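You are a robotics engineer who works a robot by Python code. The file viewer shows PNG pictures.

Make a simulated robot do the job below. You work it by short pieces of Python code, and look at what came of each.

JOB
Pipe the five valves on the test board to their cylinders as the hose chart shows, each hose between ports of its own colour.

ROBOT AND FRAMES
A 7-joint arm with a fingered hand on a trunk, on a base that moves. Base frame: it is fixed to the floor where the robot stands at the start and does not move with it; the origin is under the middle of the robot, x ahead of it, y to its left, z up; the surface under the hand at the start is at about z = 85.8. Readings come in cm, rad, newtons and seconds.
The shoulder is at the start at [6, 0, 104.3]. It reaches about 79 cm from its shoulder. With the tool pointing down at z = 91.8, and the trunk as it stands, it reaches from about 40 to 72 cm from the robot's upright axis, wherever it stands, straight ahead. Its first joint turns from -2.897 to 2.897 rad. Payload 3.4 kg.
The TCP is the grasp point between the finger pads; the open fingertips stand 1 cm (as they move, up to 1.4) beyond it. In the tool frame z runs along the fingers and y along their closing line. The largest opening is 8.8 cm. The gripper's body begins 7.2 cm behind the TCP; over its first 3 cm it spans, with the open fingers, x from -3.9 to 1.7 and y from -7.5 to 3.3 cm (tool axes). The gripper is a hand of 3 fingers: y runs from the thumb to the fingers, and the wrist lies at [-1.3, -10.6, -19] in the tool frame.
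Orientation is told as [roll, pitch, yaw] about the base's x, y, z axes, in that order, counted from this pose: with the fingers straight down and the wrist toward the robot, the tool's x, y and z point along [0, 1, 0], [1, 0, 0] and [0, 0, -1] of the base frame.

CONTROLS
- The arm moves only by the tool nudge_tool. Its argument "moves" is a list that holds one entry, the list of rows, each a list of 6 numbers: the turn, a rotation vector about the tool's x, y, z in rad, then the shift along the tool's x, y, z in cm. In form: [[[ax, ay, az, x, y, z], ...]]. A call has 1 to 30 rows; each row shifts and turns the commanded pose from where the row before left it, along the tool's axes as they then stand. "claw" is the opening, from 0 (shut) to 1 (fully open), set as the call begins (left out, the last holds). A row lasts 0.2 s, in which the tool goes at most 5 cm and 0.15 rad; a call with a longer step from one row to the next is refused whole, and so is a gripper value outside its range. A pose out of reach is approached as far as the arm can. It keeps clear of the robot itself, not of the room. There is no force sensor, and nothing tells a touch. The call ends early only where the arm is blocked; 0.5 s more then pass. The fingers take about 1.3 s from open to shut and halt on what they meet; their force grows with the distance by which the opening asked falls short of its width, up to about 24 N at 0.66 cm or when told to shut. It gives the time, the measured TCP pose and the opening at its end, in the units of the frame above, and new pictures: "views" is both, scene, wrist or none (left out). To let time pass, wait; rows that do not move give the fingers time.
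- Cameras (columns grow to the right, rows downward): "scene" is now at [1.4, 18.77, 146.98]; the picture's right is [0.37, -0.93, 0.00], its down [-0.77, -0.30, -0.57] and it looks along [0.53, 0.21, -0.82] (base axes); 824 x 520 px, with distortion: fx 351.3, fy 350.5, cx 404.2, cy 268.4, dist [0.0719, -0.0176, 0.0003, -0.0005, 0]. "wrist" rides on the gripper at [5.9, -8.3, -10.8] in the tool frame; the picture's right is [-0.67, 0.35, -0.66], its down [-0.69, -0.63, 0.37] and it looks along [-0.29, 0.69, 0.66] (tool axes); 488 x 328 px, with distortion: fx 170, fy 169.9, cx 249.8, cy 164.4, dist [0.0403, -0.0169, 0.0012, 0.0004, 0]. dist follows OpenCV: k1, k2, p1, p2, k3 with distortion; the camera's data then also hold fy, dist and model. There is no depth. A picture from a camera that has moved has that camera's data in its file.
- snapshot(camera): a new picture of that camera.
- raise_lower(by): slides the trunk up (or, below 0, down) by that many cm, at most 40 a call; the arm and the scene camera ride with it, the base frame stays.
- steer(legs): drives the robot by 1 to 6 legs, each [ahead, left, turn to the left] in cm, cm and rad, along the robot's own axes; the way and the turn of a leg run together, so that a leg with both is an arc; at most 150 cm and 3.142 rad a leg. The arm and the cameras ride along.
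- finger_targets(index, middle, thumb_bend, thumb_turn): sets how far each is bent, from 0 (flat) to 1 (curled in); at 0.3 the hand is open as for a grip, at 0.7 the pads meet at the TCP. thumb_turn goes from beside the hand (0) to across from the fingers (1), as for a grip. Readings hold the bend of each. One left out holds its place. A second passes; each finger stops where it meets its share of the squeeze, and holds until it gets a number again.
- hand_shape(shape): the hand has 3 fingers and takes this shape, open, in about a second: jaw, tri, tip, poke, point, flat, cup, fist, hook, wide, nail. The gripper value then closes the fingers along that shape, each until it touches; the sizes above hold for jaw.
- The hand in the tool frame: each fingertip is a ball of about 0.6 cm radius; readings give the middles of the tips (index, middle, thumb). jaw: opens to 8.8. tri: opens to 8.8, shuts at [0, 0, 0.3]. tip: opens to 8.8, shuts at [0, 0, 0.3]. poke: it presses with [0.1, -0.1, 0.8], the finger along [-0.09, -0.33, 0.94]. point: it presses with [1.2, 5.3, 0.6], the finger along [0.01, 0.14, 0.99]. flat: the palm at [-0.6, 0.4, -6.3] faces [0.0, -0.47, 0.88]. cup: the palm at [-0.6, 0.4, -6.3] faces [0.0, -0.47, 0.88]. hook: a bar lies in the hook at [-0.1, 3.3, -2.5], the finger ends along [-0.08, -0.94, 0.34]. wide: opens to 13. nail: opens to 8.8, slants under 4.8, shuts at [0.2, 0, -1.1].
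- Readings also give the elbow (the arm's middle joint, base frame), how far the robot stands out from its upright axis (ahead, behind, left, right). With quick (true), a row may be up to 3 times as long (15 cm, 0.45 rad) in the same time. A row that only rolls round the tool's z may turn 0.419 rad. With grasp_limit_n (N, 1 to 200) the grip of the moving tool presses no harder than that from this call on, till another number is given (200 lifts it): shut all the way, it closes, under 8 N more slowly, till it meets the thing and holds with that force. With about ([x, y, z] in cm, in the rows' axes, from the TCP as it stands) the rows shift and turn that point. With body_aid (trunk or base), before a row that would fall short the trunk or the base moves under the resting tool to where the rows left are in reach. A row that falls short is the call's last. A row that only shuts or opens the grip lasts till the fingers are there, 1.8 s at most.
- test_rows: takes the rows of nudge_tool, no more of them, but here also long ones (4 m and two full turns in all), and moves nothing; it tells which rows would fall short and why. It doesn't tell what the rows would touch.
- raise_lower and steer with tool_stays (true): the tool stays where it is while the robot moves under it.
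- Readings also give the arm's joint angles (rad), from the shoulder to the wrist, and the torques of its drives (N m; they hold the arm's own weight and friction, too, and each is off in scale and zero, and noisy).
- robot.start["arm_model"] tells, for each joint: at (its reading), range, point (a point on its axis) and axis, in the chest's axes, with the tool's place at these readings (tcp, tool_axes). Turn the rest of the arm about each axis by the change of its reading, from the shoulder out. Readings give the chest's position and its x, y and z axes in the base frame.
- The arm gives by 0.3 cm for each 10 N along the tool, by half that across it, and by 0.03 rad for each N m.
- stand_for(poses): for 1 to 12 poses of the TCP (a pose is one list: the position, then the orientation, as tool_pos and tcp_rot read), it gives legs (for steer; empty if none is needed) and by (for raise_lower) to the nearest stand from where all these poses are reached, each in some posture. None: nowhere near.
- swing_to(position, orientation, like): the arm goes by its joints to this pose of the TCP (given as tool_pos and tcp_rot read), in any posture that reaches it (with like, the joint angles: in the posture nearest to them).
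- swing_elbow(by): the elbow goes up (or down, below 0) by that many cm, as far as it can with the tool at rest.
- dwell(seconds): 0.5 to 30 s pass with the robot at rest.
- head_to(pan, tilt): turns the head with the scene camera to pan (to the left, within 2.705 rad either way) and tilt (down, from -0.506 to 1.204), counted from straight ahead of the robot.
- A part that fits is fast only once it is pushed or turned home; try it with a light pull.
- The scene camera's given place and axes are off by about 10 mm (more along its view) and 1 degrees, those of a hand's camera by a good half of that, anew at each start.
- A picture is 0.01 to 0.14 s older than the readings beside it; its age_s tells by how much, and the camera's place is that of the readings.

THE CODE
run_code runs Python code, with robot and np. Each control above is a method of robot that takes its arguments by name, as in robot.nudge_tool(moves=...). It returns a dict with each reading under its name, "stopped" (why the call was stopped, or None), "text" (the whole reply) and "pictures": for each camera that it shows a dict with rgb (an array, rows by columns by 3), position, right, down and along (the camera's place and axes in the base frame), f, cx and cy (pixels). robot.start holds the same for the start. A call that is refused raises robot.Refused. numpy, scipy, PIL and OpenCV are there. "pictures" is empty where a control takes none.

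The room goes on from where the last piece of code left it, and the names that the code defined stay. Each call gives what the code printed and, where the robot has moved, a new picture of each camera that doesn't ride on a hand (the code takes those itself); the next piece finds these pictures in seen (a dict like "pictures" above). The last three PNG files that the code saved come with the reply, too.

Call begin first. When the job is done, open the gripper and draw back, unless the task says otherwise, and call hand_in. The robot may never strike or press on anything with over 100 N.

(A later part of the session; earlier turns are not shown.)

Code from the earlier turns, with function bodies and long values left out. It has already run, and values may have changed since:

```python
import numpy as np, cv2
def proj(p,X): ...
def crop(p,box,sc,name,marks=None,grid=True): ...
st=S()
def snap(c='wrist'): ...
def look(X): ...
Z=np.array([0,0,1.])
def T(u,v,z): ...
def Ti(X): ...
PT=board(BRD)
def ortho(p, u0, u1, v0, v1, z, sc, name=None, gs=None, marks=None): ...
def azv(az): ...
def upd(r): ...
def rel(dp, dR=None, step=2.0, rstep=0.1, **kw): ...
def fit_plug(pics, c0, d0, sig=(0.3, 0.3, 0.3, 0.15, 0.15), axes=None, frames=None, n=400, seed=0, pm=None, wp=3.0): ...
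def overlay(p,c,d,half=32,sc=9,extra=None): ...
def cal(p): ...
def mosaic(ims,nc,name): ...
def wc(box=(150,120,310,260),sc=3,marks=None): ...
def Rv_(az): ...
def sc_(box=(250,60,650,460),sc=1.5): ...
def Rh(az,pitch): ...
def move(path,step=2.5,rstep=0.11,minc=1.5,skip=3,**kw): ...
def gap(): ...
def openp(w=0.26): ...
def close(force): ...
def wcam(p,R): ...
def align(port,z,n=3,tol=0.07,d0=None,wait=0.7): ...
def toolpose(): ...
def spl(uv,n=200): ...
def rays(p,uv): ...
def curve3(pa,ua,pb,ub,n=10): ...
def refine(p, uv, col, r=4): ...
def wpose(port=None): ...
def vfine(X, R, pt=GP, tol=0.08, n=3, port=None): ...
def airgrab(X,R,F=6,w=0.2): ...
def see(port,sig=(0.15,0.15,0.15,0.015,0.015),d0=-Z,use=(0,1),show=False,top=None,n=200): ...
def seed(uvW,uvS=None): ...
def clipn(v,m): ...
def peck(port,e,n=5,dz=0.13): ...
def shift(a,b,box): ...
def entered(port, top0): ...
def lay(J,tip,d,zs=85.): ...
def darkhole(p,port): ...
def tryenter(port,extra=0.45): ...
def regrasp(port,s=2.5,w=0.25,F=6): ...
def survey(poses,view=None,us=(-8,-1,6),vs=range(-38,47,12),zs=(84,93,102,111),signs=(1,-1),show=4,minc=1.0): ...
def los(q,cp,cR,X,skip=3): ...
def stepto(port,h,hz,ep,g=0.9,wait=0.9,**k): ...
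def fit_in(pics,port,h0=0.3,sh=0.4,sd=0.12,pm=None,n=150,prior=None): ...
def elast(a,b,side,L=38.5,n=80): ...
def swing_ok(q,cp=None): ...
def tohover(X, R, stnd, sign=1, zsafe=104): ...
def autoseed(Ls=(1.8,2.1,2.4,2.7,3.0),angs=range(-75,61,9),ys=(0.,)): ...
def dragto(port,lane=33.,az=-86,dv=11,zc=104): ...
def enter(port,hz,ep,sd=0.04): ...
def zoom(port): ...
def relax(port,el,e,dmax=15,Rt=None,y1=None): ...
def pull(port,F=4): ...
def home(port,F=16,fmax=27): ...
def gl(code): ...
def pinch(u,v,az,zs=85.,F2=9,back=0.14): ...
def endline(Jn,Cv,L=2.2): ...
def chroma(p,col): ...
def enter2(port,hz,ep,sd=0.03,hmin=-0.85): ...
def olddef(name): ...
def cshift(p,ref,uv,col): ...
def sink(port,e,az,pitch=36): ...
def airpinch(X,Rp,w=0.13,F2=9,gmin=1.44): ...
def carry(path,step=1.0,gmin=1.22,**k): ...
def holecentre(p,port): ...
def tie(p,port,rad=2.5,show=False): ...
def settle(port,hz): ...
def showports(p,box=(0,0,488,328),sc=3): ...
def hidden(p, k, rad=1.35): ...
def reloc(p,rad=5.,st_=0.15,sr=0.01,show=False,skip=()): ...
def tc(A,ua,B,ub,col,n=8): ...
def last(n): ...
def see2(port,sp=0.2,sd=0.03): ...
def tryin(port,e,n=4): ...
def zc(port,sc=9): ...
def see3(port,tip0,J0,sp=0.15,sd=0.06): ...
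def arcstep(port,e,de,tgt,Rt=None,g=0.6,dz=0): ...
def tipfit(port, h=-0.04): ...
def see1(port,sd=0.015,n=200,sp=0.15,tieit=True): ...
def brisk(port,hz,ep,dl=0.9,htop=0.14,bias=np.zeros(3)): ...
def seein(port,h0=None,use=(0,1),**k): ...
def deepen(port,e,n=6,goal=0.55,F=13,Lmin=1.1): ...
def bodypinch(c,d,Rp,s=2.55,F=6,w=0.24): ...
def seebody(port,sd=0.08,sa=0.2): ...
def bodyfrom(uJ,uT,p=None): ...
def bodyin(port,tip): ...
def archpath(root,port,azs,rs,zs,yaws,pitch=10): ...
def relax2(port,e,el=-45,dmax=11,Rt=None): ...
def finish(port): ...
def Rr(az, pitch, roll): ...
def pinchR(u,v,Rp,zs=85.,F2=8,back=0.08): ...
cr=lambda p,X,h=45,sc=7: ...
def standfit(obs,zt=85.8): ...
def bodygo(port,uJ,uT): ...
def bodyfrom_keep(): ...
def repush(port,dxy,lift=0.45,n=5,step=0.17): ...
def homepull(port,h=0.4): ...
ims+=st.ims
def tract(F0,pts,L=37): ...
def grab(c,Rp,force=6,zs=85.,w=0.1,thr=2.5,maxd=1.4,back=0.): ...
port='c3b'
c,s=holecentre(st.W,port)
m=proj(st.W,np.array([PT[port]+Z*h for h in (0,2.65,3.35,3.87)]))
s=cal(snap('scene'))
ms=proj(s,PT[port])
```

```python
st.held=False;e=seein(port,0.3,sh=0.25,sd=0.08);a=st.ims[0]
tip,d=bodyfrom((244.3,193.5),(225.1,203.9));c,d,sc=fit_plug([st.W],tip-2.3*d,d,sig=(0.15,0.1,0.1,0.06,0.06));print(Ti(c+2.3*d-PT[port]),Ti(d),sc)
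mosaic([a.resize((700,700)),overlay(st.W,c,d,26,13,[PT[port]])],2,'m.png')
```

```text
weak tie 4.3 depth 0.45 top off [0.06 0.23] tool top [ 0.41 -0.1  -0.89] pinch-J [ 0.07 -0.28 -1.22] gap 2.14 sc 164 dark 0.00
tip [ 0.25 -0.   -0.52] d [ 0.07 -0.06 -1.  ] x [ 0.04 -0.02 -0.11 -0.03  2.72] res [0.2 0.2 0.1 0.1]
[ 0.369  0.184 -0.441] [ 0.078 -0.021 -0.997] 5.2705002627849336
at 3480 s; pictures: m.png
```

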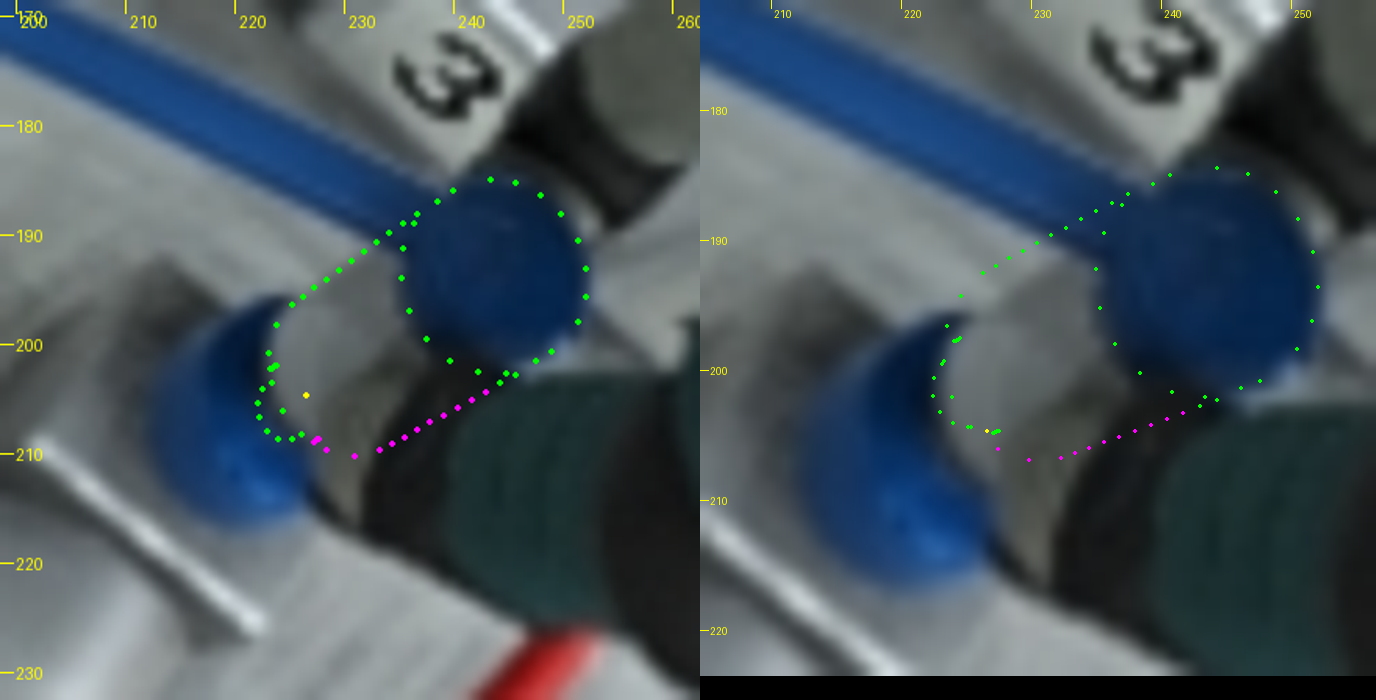

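```python
rel(T(-0.03,-0.1,0),step=0.1);homepull(port,0.45)
```

```text
weak tie 4.2 weak tie 4.2 weak tie 4.2 weak tie 4.2 weak tie 3.9 weak tie 3.7 weak tie 3.4 weak tie 2.9 weak tie 3.0 [(0.23, 3), (0.37, 7), (0.45, 9), (0.5, 11), (0.63, 14), (0.84, 13), (1.0, 13), (1.08, 17)] [[0.06, 0.73, 0.26], [-0.67, -0.18, -4.99], [0.18, -1.14, 0.23]]
weak tie 2.8 weak tie 3.0 pull [-1.7, -0.9, -3.6] gap 2.29
depth 1.11 top off [0.03 0.03] tool top [ 0.06 -0.07  1.2 ] pinch-J [ 0.1  -0.07  0.89] gap 3.41 sc 166 dark 0.00
c3b True 11
at 3504 s; pictures: scene, m.png
```

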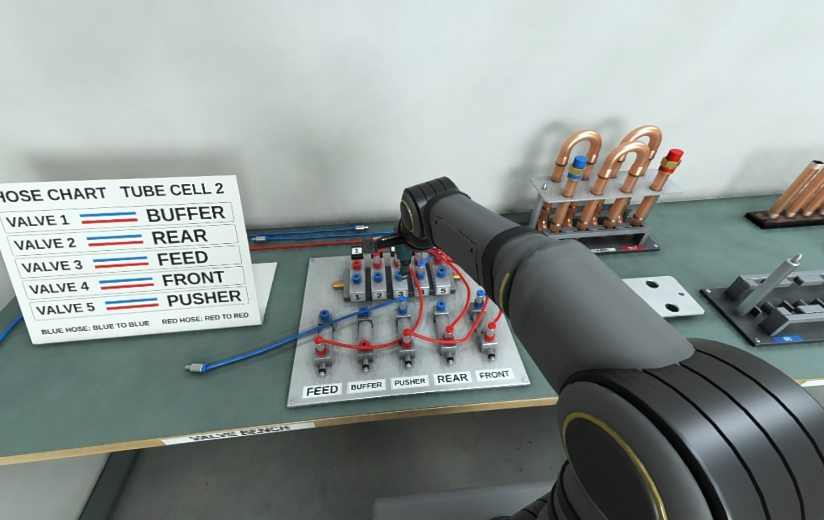

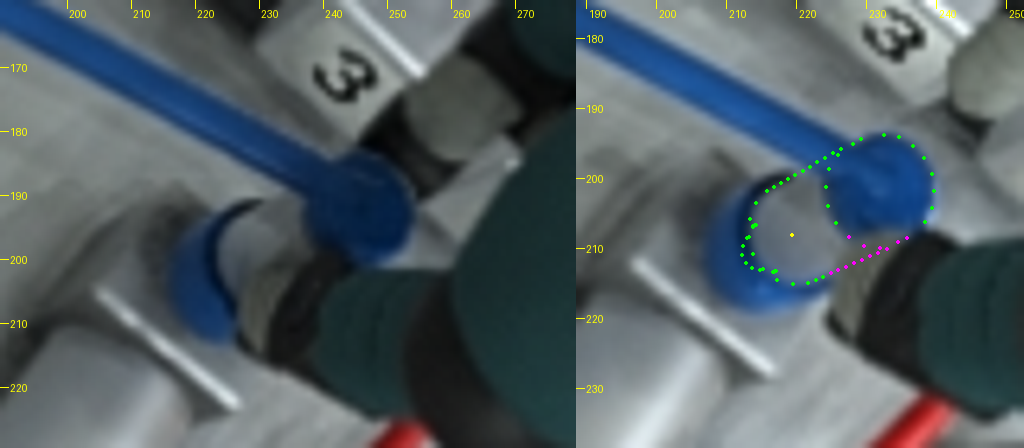

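```python
ims[:]=[]
for X,az in [(T(46,-24,97),90),(T(44,-29,97),80)]:
    move([(X,Rv_(az))],minc=0);upd(robot.dwell(seconds=0.5));seein(port,1.1,sh=0.3,sd=0.02);ims.extend(st.ims);ims.append(cr(st.W,PT[port]+Z*1.2,25,9))
mosaic(ims,4,'m.png')
```

```text
depth 1.27 top off [0.08 0.05] tool top [ 2.92 -1.9   4.05] pinch-J [ 1.9  -2.87  3.75] gap 3.43 sc 248 dark 0.00
weak tie 4.5 depth 1.20 top off [0.07 0.04] tool top [ 7.56 -1.17  4.09] pinch-J [-0.15 -7.6   3.78] gap 3.43 sc 247 dark 0.00
at 3507 s; pictures: scene, m.png
```

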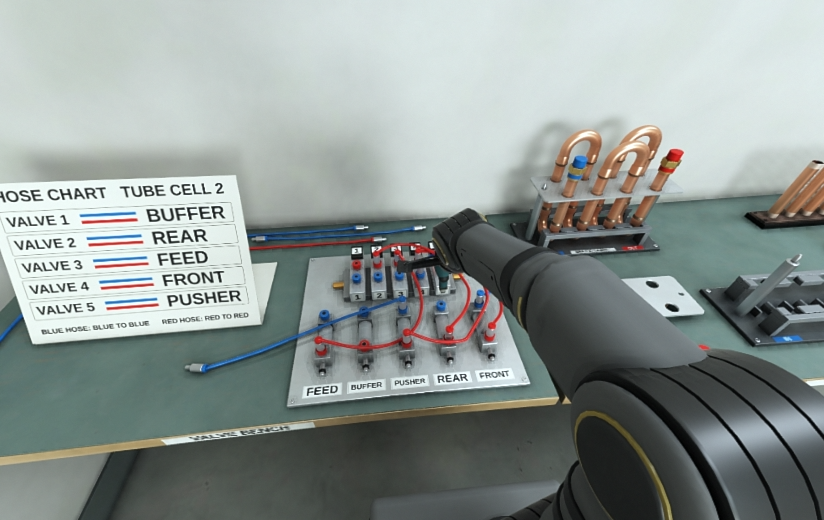

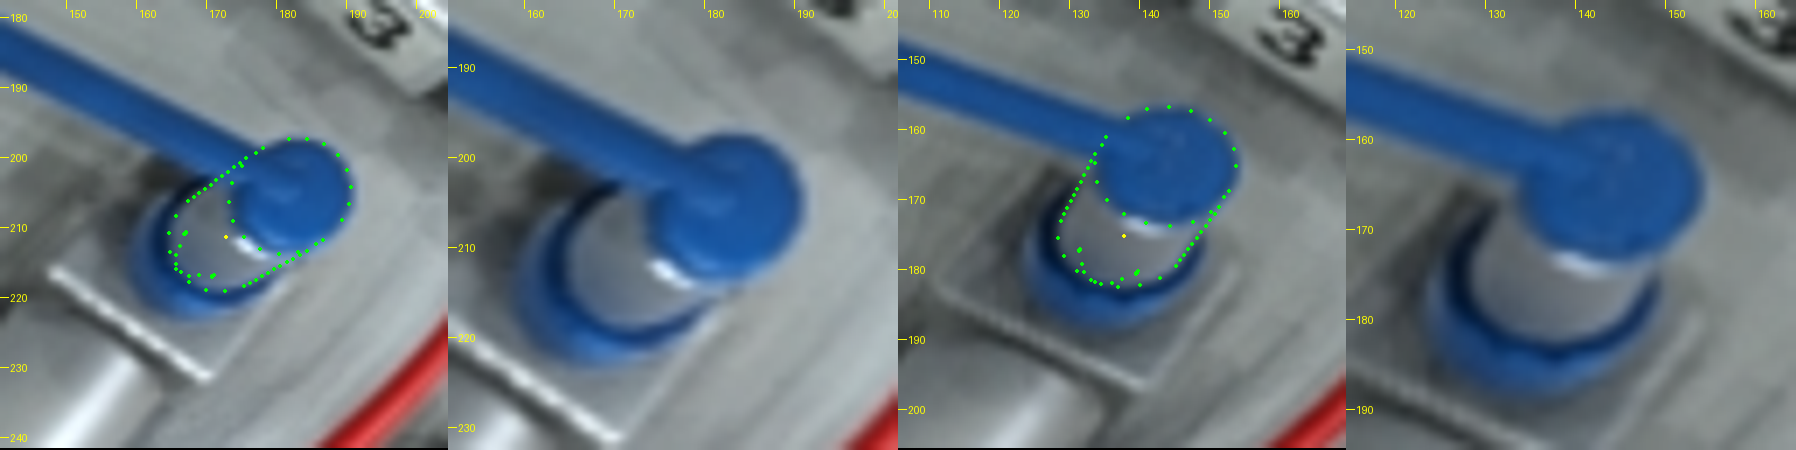

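```python
c=last.__code__;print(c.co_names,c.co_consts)
c=olddef.__code__;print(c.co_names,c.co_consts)
look(T(36,10,86));s=reloc(cal(snap('scene')),2.,0.1,0.003);ortho(s,24,60,-10,30,85.6,25,'a.png')
```

```text
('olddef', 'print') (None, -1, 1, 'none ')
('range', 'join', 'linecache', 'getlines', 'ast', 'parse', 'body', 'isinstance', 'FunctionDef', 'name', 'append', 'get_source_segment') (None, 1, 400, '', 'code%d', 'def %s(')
at 3508 s; pictures: scene, a.png
```

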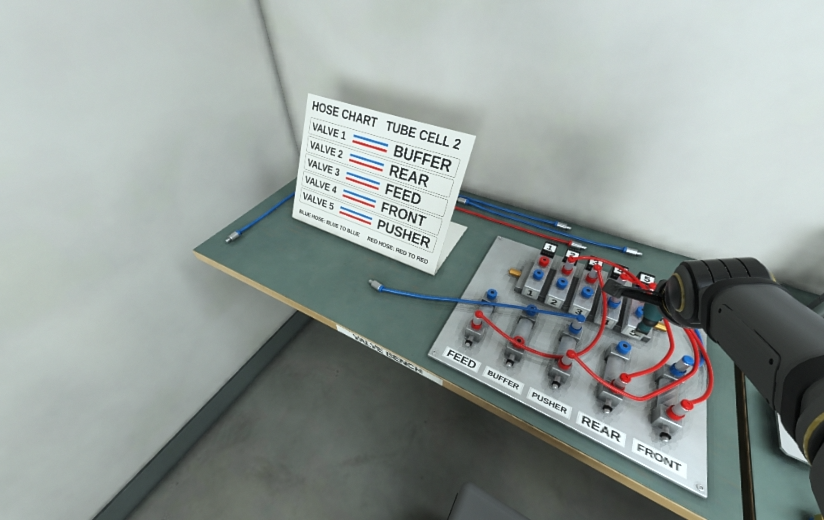

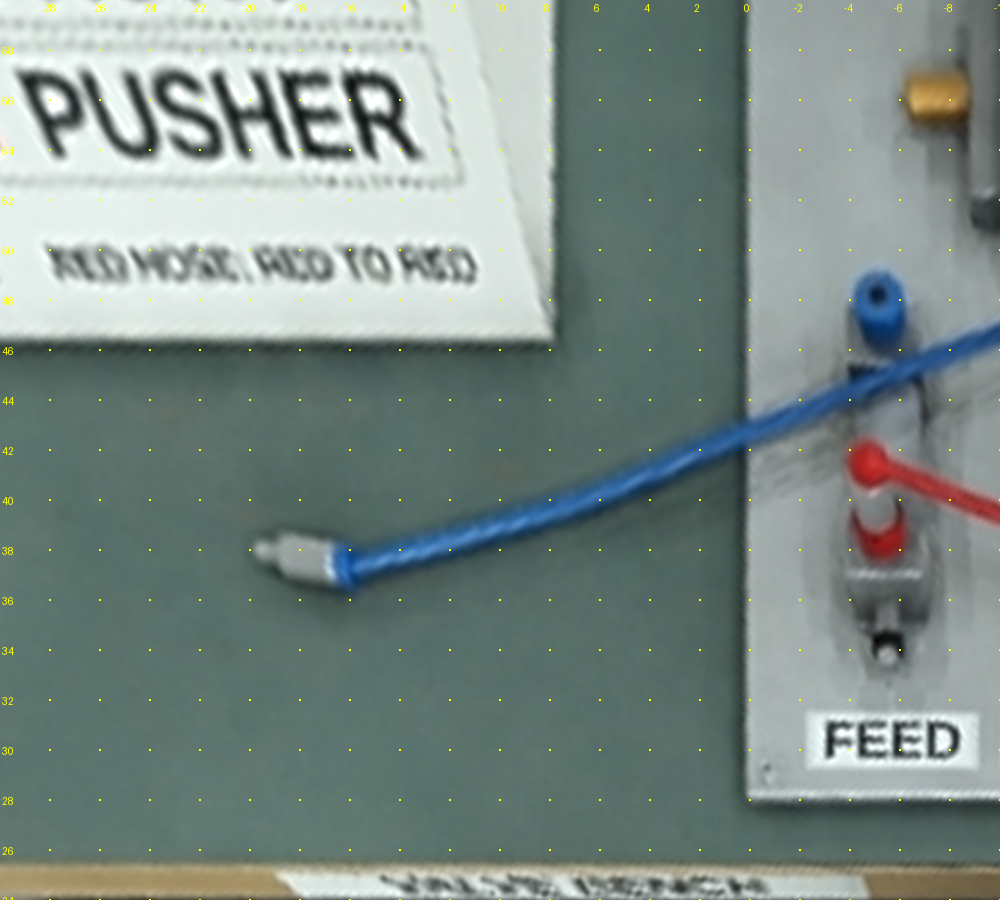

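```python
import linecache
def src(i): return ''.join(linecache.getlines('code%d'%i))
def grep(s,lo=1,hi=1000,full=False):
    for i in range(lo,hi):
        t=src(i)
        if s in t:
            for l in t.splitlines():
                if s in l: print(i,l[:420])
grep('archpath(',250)
last('pinch');last('grab')
```

```text
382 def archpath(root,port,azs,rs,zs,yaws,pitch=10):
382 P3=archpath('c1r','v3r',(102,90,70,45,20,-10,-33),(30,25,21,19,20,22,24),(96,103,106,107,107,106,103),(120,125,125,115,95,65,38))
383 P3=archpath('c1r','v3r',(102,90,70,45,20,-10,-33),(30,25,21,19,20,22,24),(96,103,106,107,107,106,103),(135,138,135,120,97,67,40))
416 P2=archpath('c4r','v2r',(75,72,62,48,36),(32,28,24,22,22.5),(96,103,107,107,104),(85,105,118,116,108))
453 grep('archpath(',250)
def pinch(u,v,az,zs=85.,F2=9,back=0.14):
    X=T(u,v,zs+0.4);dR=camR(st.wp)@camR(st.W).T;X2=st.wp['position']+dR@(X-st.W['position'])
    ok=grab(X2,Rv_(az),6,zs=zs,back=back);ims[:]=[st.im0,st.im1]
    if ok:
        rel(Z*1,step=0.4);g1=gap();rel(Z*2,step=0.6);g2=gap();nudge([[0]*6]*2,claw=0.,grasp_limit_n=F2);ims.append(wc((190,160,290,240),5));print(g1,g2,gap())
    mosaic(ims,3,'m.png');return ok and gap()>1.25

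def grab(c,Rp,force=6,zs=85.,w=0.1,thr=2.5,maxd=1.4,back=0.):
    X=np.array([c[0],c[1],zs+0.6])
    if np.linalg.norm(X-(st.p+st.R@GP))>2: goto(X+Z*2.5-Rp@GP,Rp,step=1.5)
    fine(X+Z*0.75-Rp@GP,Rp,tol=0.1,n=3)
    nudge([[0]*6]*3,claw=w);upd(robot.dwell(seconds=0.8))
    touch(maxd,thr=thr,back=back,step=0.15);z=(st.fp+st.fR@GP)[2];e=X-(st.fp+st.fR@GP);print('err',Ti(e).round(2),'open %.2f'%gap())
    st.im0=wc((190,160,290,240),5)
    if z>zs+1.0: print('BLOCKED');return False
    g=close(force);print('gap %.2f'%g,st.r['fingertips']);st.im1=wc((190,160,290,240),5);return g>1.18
at 3508 s; pictures: none, as the robot has not moved
```

```python
port='v5b';az=57
P2=[(T(38,12,92),Rv_(100)),(T(40,6,100),Rh(100,8)),(T(42,-2,108),Rh(100,10)),(T(45,-12,114),Rh(95,10)),(T(49,-24,115),Rh(80,10)),(T(50,-32,111),Rh(65,12)),(T(51,-33,104),Rh(57,14))]
fin=[(PT[port]-azv(az)*2.5+Z*7,Rh(az,16)),(PT[port]-azv(az)*1.2+Z*1.5,Rh(az,16))]
o=survey([(T(37.6,13.6,86),Rv_(100))]+P2[:3],us=(-8,-3,2,6),vs=(-38,-30,-22,-14),zs=(93,100,107),signs=(1,),show=4)
o2=survey(P2[2:]+fin,us=(-8,-3,2,6),vs=(-38,-30,-22,-14,-6,2),zs=(93,100,107),signs=(1,),show=6)
```

```text
1.99 (-8, -14, 93) 1 0.72 0.56 (4.0, 'table', 3) [-0.42  0.07 -0.07  1.35 -0.27  1.11  0.16] 
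    1.99 (-3, -22, 93) 1 0.81 0.7 (4.0, 'table', 3) [-0.68  0.04 -0.06  1.38 -0.42  1.2   0.44] 
    1.99 (2, -30, 93) 1 0.67 0.87 (np.float64(2.8849149877995046), 'self') [-0.91  0.12 -0.02  1.29 -0.53  1.33  0.67] 
    1.99 (2, -22, 93) 1 0.7 0.74 (np.float64(3.5644011845288954), 'self') [-0.85 -0.12 -0.12  1.55 -0.49  1.24  0.55] 
    1.97 (6, -38, 93) 1 0.45 1.18 (np.float64(3.1706983102747435), 'self') [-0.71  0.1  -0.28  1.81 -0.71  1.18  1.17] 
    1.95 (2, -30, 93) 1 0.57 1.02 (4.1, 'valves', 3) [-0.52  0.15 -0.35  1.75 -0.68  1.02  0.96] 
    1.95 (2, -22, 93) 1 0.66 0.88 (4.1, 'valves', 3) [-0.4   0.12 -0.45  1.78 -0.63  0.88  0.77] 
    1.95 (6, -30, 93) 1 0.55 1.04 (4.1, 'valves', 3) [-0.6  -0.   -0.37  1.92 -0.75  1.04  1.04] 
    1.94 (2, -38, 93) 1 0.45 1.16 (np.float64(3.87402534091202), 'self') [-0.62  0.24 -0.26  1.64 -0.67  1.16  1.1 ] 
    1.94 (6, -38, 100) 1 0.63 1.01 (np.float64(3.1464095852681595), 'self') [-0.72  0.19 -0.3   1.94 -0.76  1.01  1.33]
at 3508 s; pictures: none, as the robot has not moved
```

```python
o=survey([(T(37.6,13.6,86),Rv_(100))]+P2+fin,us=(2,),vs=(-28,),zs=(99,),signs=(1,),show=4)
tohover(T(37.5,13.0,91.5),Rv_(100),(2,-28,99));wpose();A=st.W;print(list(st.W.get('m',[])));ortho(st.W,31,44,6,22,85.65,55,'a.png')
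move([(T(41,11.0,92),Rv_(100))],minc=-1);wpose();B=st.W
X=T(37.5,14.5,86);mosaic([cr(A,X,45,8),cr(B,X,45,8)],2,'m.png');last('tc');last('airpinch')
```

```text
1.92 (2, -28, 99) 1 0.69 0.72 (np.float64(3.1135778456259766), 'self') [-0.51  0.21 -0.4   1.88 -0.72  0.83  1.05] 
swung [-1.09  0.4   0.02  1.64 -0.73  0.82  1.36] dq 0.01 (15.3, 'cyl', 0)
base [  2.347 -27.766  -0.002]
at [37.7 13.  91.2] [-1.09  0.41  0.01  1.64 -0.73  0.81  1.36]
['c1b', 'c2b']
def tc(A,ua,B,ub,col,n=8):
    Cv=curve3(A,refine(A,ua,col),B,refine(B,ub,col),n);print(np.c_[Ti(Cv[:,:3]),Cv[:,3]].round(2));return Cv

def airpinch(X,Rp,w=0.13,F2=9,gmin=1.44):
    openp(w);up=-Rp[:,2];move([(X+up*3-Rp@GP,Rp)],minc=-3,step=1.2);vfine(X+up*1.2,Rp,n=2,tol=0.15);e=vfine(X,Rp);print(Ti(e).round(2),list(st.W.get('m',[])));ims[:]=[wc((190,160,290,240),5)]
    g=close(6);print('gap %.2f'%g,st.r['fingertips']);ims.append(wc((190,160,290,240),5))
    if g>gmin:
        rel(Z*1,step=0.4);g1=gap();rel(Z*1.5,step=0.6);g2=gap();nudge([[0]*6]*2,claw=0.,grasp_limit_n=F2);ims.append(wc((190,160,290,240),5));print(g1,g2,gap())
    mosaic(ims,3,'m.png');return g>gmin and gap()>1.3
at 3518 s; pictures: scene, a.png, m.png
```

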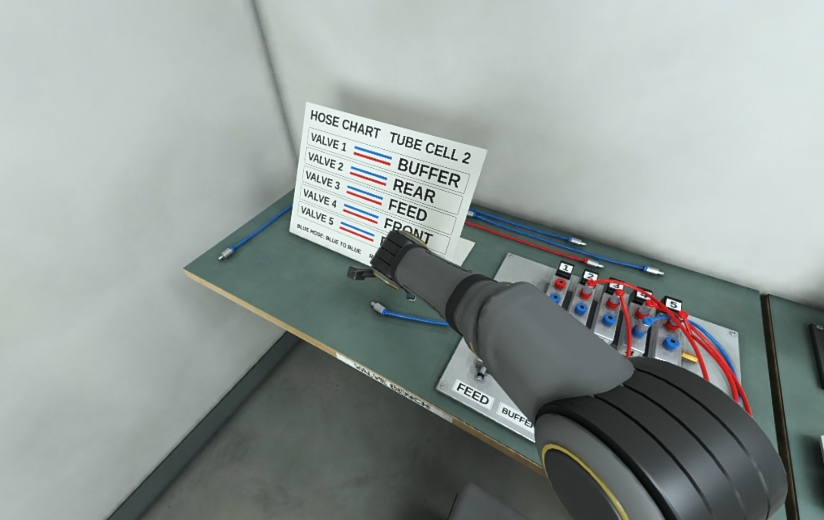

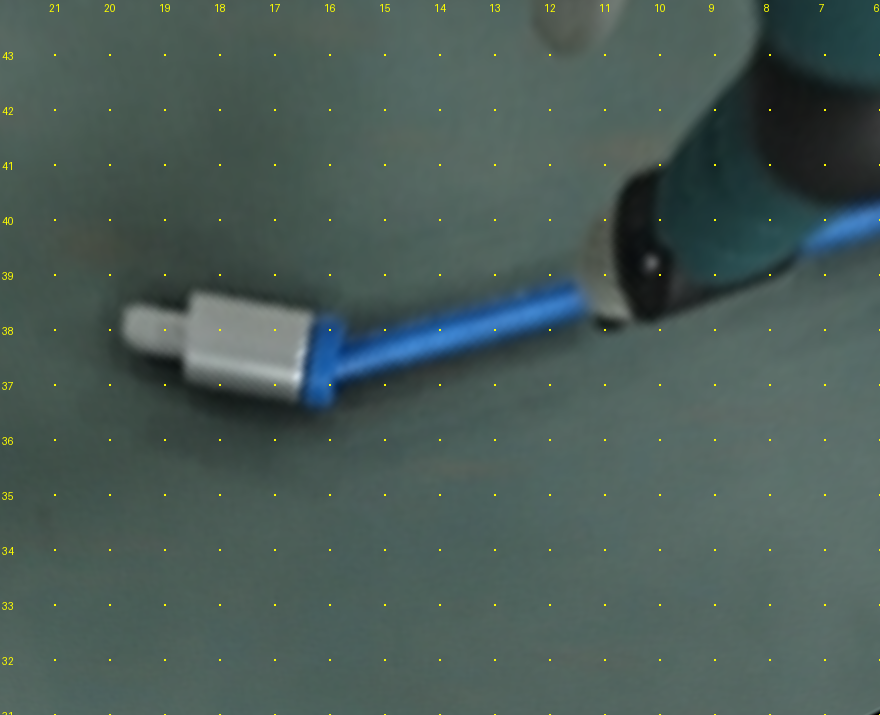

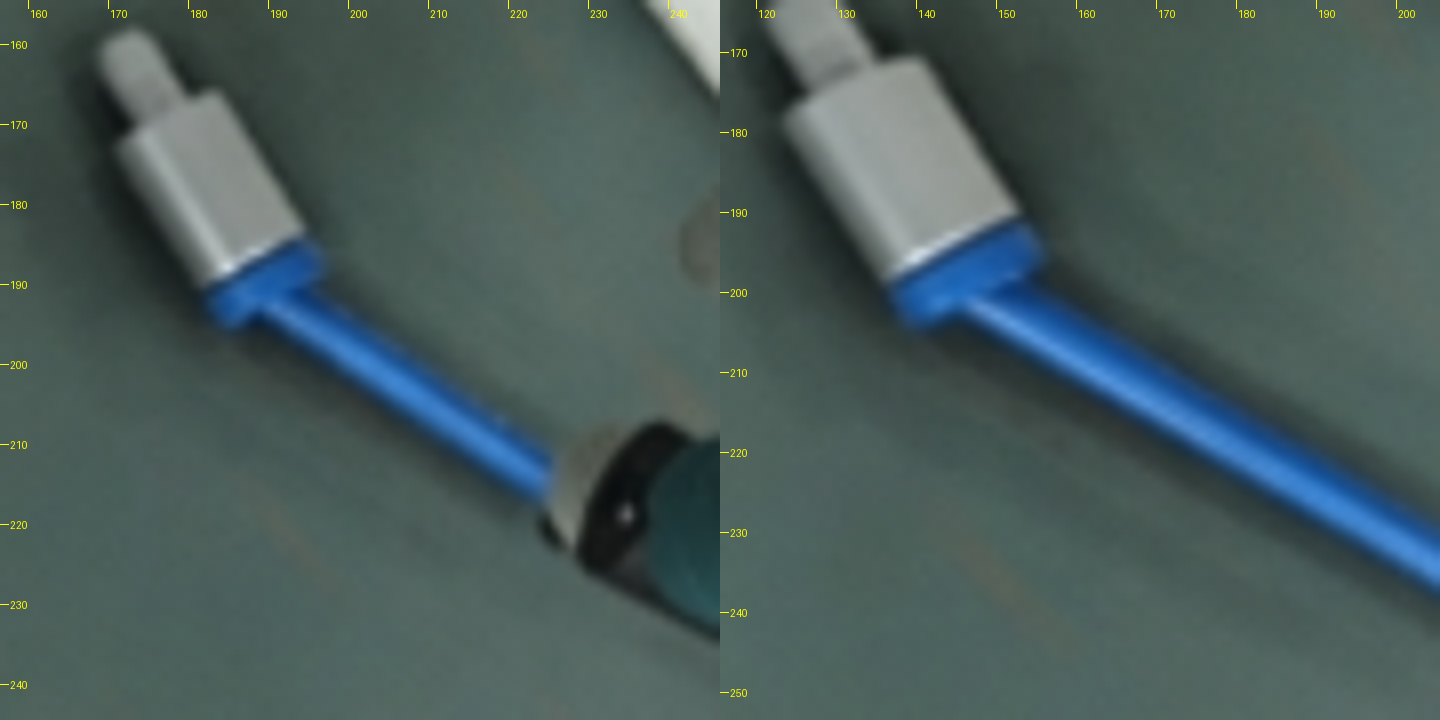

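```python
G=np.array([T(37.5,15.4,85.75),T(37.8,14.4,85.75),T(38.1,13.4,85.75),T(38.35,12.4,85.75)])
G2=np.array([T(37.45,15.6,85.75),T(37.8,14.4,85.75),T(38.1,13.4,85.75),T(38.5,11.8,85.75)])
Cv=tc(A,[tuple(x) for x in proj(A,G)],B,[tuple(x) for x in proj(B,G2)],'b',6)
move([(T(37.9,13.6,90),Rv_(105))],minc=-1);wpose();ortho(st.W,33,42,10,21,85.75,70,'a.png')
```

```text
[[37.56 15.37 85.56  0.  ]
 [37.64 14.81 85.71  0.  ]
 [37.78 14.23 85.73  0.  ]
 [37.98 13.61 85.65  0.  ]
 [38.18 12.98 85.59  0.  ]
 [38.38 12.33 85.54  0.  ]]
at 3519 s; pictures: scene, a.png
```

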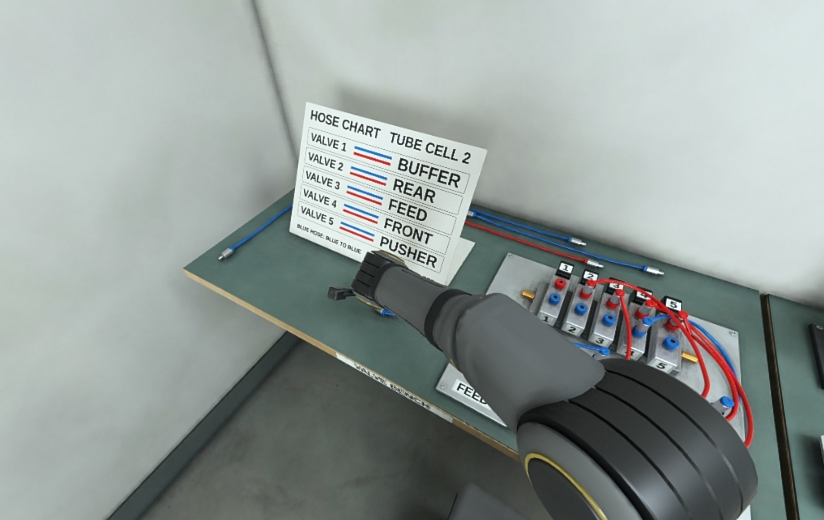

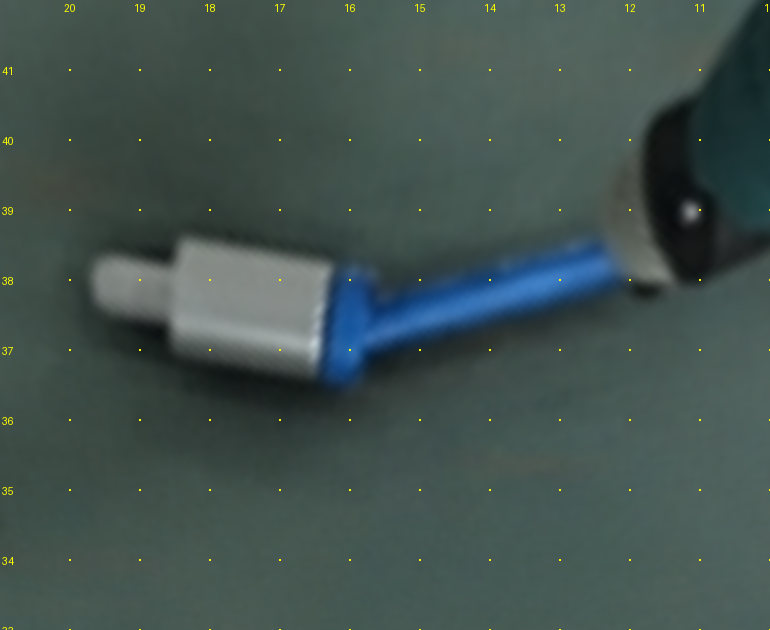

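```python
ok=pinch(37.95,13.65,105,zs=85,back=0.04,F2=8);print(ok,st.r['fingertips'])
```

```text
touch at z 85.74 F 5.6
err [ 0.14 -0.03 -0.14] open 2.23
gap 1.43 [[0.04, 0.74, 0.34], [-0.7, -0.3, -4.53], [-0.06, -0.69, 0.37]]
1.52 1.52 1.4
True [[0.23, 0.58, 0.41], [-0.66, -0.17, -4.94], [0.13, -0.82, 0.36]]
at 3535 s; pictures: scene, m.png
```

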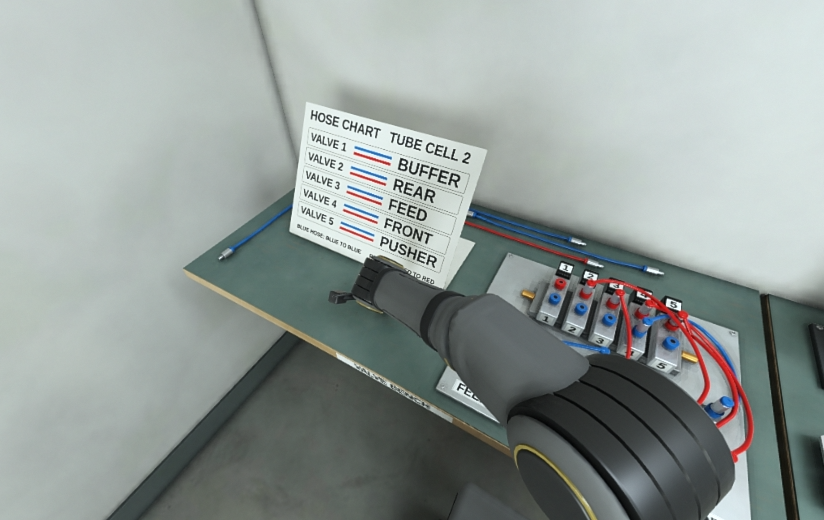

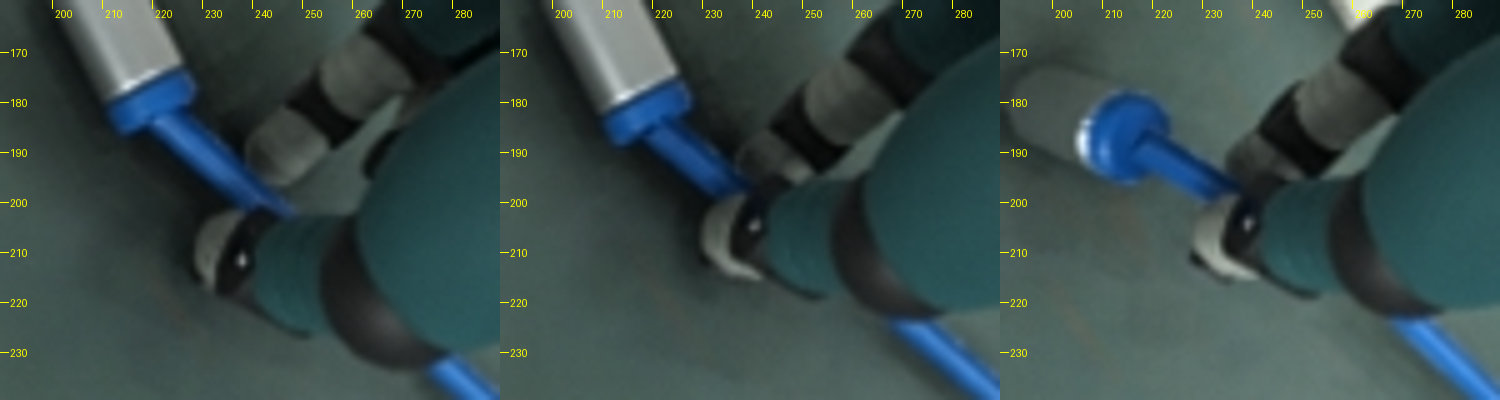

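```python
ims[:]=[]
ok=carry([(T(38.3,12,92),Rv_(103))]+P2[1:3],step=1.0,minc=0.2,gmin=1.3);ims.append(wc((150,130,330,270),3.5));print(st.r['fingertips'])
if ok: ok=carry(P2[3:5],step=1.2,minc=0.2,gmin=1.3);ims.append(wc((100,90,400,328),2.1))
look(T(45,-22,98));ims.append(sc_((200,60,620,400),1.6));mosaic(ims,3,'m.png');print(st.r['fingertips'])
```

```text
1.45 1.45 1.45 
[[0.3, 0.63, 0.37], [-0.66, -0.17, -4.94], [0.13, -0.82, 0.36]]
1.45 1.45 
[[0.3, 0.63, 0.37], [-0.66, -0.17, -4.94], [0.13, -0.82, 0.36]]
at 3552 s; pictures: scene, m.png
```

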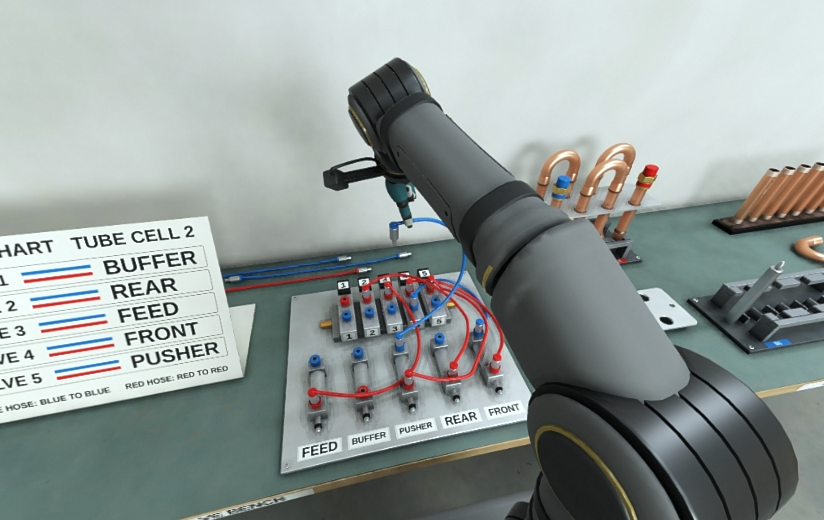

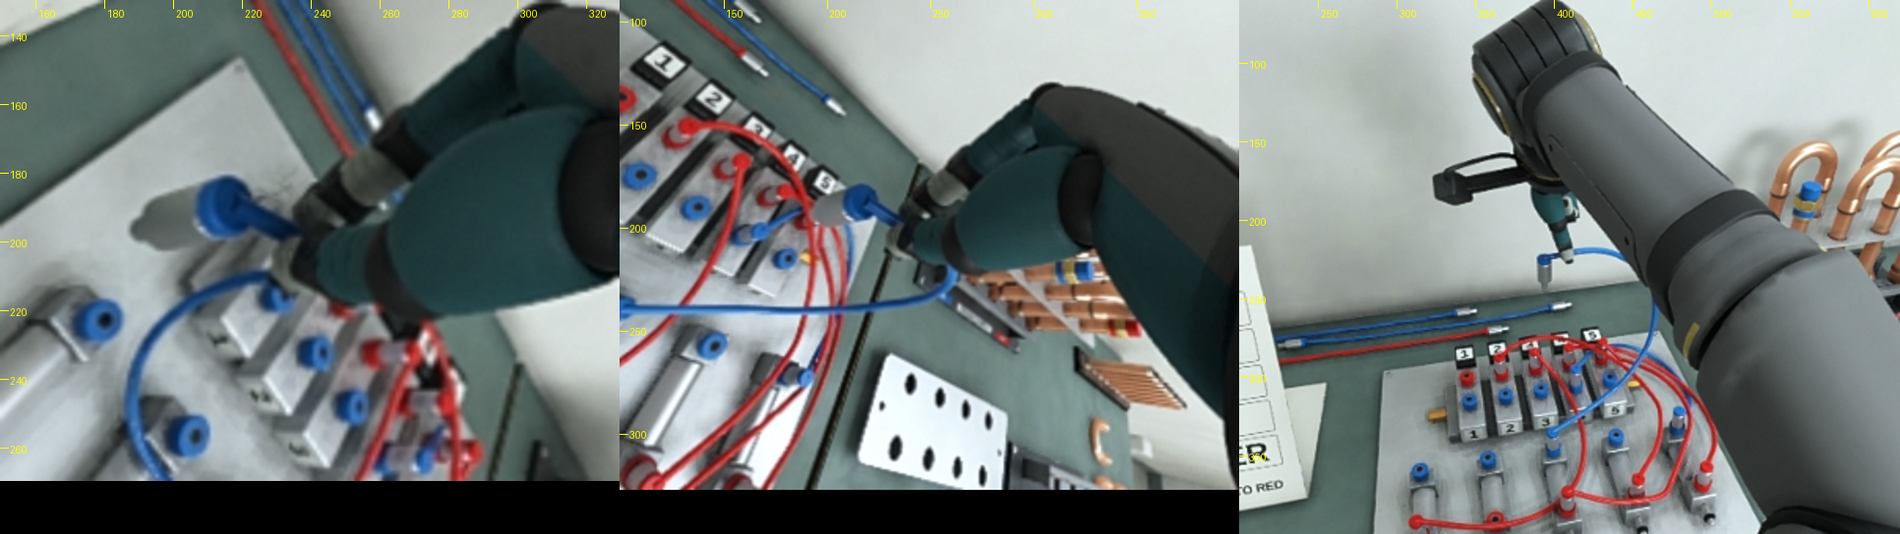

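```python
ims[:]=[]
ok=carry(P2[5:],step=1.0,minc=0.2,gmin=1.3);ims.append(sc_((300,180,600,450),2))
if ok:
    ok=carry(fin[:1],step=0.8,minc=0.2,gmin=1.3);upd(robot.dwell(seconds=0.8));ims.append(sc_((300,180,600,450),2));ims.append(wc((100,90,400,328),2.1))
    st.tb.pop(port,None);st.held=True;st.Lp=None;wpose(port);autoseed(ys=(-0.5,0,0.5));ft=np.array(st.r['fingertips']);st.y0=float(st.top[1]);hz,ep=see1(port,sd=0.03);ims+=st.ims;print(holecentre(st.W,port),st.r['fingertips'],st.q.round(2))
mosaic(ims,3,'m.png')
for n in ['see1','see2','stepto','enter2','relax2','deepen','brisk','tipfit']: last(n)
```

```text
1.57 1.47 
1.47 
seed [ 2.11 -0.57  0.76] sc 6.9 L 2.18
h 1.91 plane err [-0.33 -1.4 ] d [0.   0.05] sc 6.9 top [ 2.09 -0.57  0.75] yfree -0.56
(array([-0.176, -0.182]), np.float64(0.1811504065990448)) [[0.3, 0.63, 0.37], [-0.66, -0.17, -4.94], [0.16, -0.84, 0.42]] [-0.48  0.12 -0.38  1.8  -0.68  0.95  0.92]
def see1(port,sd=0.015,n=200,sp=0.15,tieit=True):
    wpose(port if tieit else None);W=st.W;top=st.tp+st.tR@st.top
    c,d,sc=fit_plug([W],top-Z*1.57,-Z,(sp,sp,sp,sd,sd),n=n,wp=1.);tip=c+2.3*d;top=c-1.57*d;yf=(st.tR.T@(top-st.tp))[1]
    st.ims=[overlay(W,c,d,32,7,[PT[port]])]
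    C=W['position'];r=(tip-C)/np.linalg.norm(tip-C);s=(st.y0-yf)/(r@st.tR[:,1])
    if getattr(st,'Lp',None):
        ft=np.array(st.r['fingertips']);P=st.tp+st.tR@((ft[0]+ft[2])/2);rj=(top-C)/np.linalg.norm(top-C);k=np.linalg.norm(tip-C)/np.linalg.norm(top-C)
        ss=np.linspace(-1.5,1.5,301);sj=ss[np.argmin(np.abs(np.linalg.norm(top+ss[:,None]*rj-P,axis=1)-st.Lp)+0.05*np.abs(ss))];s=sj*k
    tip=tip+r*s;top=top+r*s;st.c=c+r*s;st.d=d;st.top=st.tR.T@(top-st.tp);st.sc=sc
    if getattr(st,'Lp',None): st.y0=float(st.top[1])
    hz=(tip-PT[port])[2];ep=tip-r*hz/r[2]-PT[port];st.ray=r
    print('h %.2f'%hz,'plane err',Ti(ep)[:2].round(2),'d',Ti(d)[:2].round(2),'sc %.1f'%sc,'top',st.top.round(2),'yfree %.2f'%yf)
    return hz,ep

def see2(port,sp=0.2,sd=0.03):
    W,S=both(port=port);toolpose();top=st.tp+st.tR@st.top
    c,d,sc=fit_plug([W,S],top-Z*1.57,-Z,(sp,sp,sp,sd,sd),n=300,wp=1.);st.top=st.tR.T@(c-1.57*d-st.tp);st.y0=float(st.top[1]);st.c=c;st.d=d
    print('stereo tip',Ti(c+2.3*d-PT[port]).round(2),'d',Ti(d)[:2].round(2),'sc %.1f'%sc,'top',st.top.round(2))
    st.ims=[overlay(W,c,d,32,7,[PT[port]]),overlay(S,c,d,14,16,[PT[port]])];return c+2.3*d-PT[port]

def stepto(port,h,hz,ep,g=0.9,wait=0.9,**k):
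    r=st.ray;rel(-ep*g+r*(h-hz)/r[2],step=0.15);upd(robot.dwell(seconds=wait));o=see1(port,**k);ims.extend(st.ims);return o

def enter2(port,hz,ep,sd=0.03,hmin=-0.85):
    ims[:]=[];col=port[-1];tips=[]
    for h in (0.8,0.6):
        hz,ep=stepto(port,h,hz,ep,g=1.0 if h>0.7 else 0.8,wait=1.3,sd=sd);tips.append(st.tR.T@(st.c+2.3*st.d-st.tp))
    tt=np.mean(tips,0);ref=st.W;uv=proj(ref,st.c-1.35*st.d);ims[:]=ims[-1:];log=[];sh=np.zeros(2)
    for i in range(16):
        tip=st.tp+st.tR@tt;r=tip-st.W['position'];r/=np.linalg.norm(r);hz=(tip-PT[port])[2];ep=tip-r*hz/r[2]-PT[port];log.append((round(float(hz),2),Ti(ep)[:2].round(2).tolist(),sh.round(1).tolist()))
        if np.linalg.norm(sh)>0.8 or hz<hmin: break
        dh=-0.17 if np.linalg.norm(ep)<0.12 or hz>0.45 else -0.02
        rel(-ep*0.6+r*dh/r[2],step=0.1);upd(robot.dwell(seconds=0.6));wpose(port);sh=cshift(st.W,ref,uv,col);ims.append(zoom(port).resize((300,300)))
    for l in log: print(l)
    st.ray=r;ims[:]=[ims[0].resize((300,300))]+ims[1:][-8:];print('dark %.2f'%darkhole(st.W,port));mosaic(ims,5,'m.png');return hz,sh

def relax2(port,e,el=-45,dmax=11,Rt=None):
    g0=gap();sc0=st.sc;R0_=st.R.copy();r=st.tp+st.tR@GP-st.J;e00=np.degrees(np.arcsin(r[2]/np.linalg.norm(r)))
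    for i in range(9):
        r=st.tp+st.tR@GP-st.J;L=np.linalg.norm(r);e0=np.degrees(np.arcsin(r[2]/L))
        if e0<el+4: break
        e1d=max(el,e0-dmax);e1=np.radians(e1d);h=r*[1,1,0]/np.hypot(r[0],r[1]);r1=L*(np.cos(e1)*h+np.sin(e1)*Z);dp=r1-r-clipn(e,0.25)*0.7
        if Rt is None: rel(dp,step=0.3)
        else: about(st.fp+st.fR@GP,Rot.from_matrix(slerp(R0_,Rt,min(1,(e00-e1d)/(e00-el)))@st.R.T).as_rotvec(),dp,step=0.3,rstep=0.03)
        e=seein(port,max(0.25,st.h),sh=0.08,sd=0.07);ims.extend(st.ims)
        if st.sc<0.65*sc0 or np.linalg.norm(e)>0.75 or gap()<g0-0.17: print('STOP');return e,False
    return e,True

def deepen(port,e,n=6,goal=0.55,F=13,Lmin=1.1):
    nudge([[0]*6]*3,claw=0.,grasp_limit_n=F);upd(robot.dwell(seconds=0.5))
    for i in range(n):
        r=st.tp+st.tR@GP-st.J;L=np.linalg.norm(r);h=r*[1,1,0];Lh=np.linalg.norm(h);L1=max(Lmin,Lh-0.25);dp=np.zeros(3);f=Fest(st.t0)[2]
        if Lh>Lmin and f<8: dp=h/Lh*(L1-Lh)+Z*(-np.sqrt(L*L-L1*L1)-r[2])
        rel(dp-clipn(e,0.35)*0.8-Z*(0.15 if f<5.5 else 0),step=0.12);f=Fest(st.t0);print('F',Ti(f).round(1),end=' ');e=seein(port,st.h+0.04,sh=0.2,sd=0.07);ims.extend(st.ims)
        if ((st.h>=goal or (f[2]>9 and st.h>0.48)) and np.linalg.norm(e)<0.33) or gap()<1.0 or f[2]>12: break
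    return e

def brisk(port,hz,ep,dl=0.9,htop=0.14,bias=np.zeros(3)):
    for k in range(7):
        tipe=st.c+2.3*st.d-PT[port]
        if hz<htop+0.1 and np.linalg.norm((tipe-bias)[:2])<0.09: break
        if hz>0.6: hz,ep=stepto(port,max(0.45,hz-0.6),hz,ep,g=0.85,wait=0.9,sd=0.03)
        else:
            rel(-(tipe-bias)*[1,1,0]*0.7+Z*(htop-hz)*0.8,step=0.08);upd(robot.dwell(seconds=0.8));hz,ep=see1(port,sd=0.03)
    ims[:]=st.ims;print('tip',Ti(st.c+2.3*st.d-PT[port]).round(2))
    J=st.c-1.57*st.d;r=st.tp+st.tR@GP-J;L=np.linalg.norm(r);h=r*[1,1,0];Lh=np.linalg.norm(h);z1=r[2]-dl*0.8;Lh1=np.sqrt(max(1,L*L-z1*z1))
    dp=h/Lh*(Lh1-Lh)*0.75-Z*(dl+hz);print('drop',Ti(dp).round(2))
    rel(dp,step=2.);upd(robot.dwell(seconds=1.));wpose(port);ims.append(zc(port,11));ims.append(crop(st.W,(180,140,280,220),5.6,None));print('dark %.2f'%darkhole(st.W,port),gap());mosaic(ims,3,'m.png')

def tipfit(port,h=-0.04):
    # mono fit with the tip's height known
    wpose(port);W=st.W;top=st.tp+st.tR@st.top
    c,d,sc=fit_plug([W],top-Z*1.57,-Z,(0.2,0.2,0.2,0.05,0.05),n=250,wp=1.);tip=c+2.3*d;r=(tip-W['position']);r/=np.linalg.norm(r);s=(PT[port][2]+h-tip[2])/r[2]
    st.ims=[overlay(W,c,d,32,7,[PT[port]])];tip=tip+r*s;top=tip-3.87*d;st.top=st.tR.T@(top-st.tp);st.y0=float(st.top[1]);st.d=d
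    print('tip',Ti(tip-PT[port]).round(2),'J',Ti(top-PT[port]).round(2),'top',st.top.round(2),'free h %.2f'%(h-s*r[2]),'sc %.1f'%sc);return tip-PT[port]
at 3563 s; pictures: scene, m.png
```

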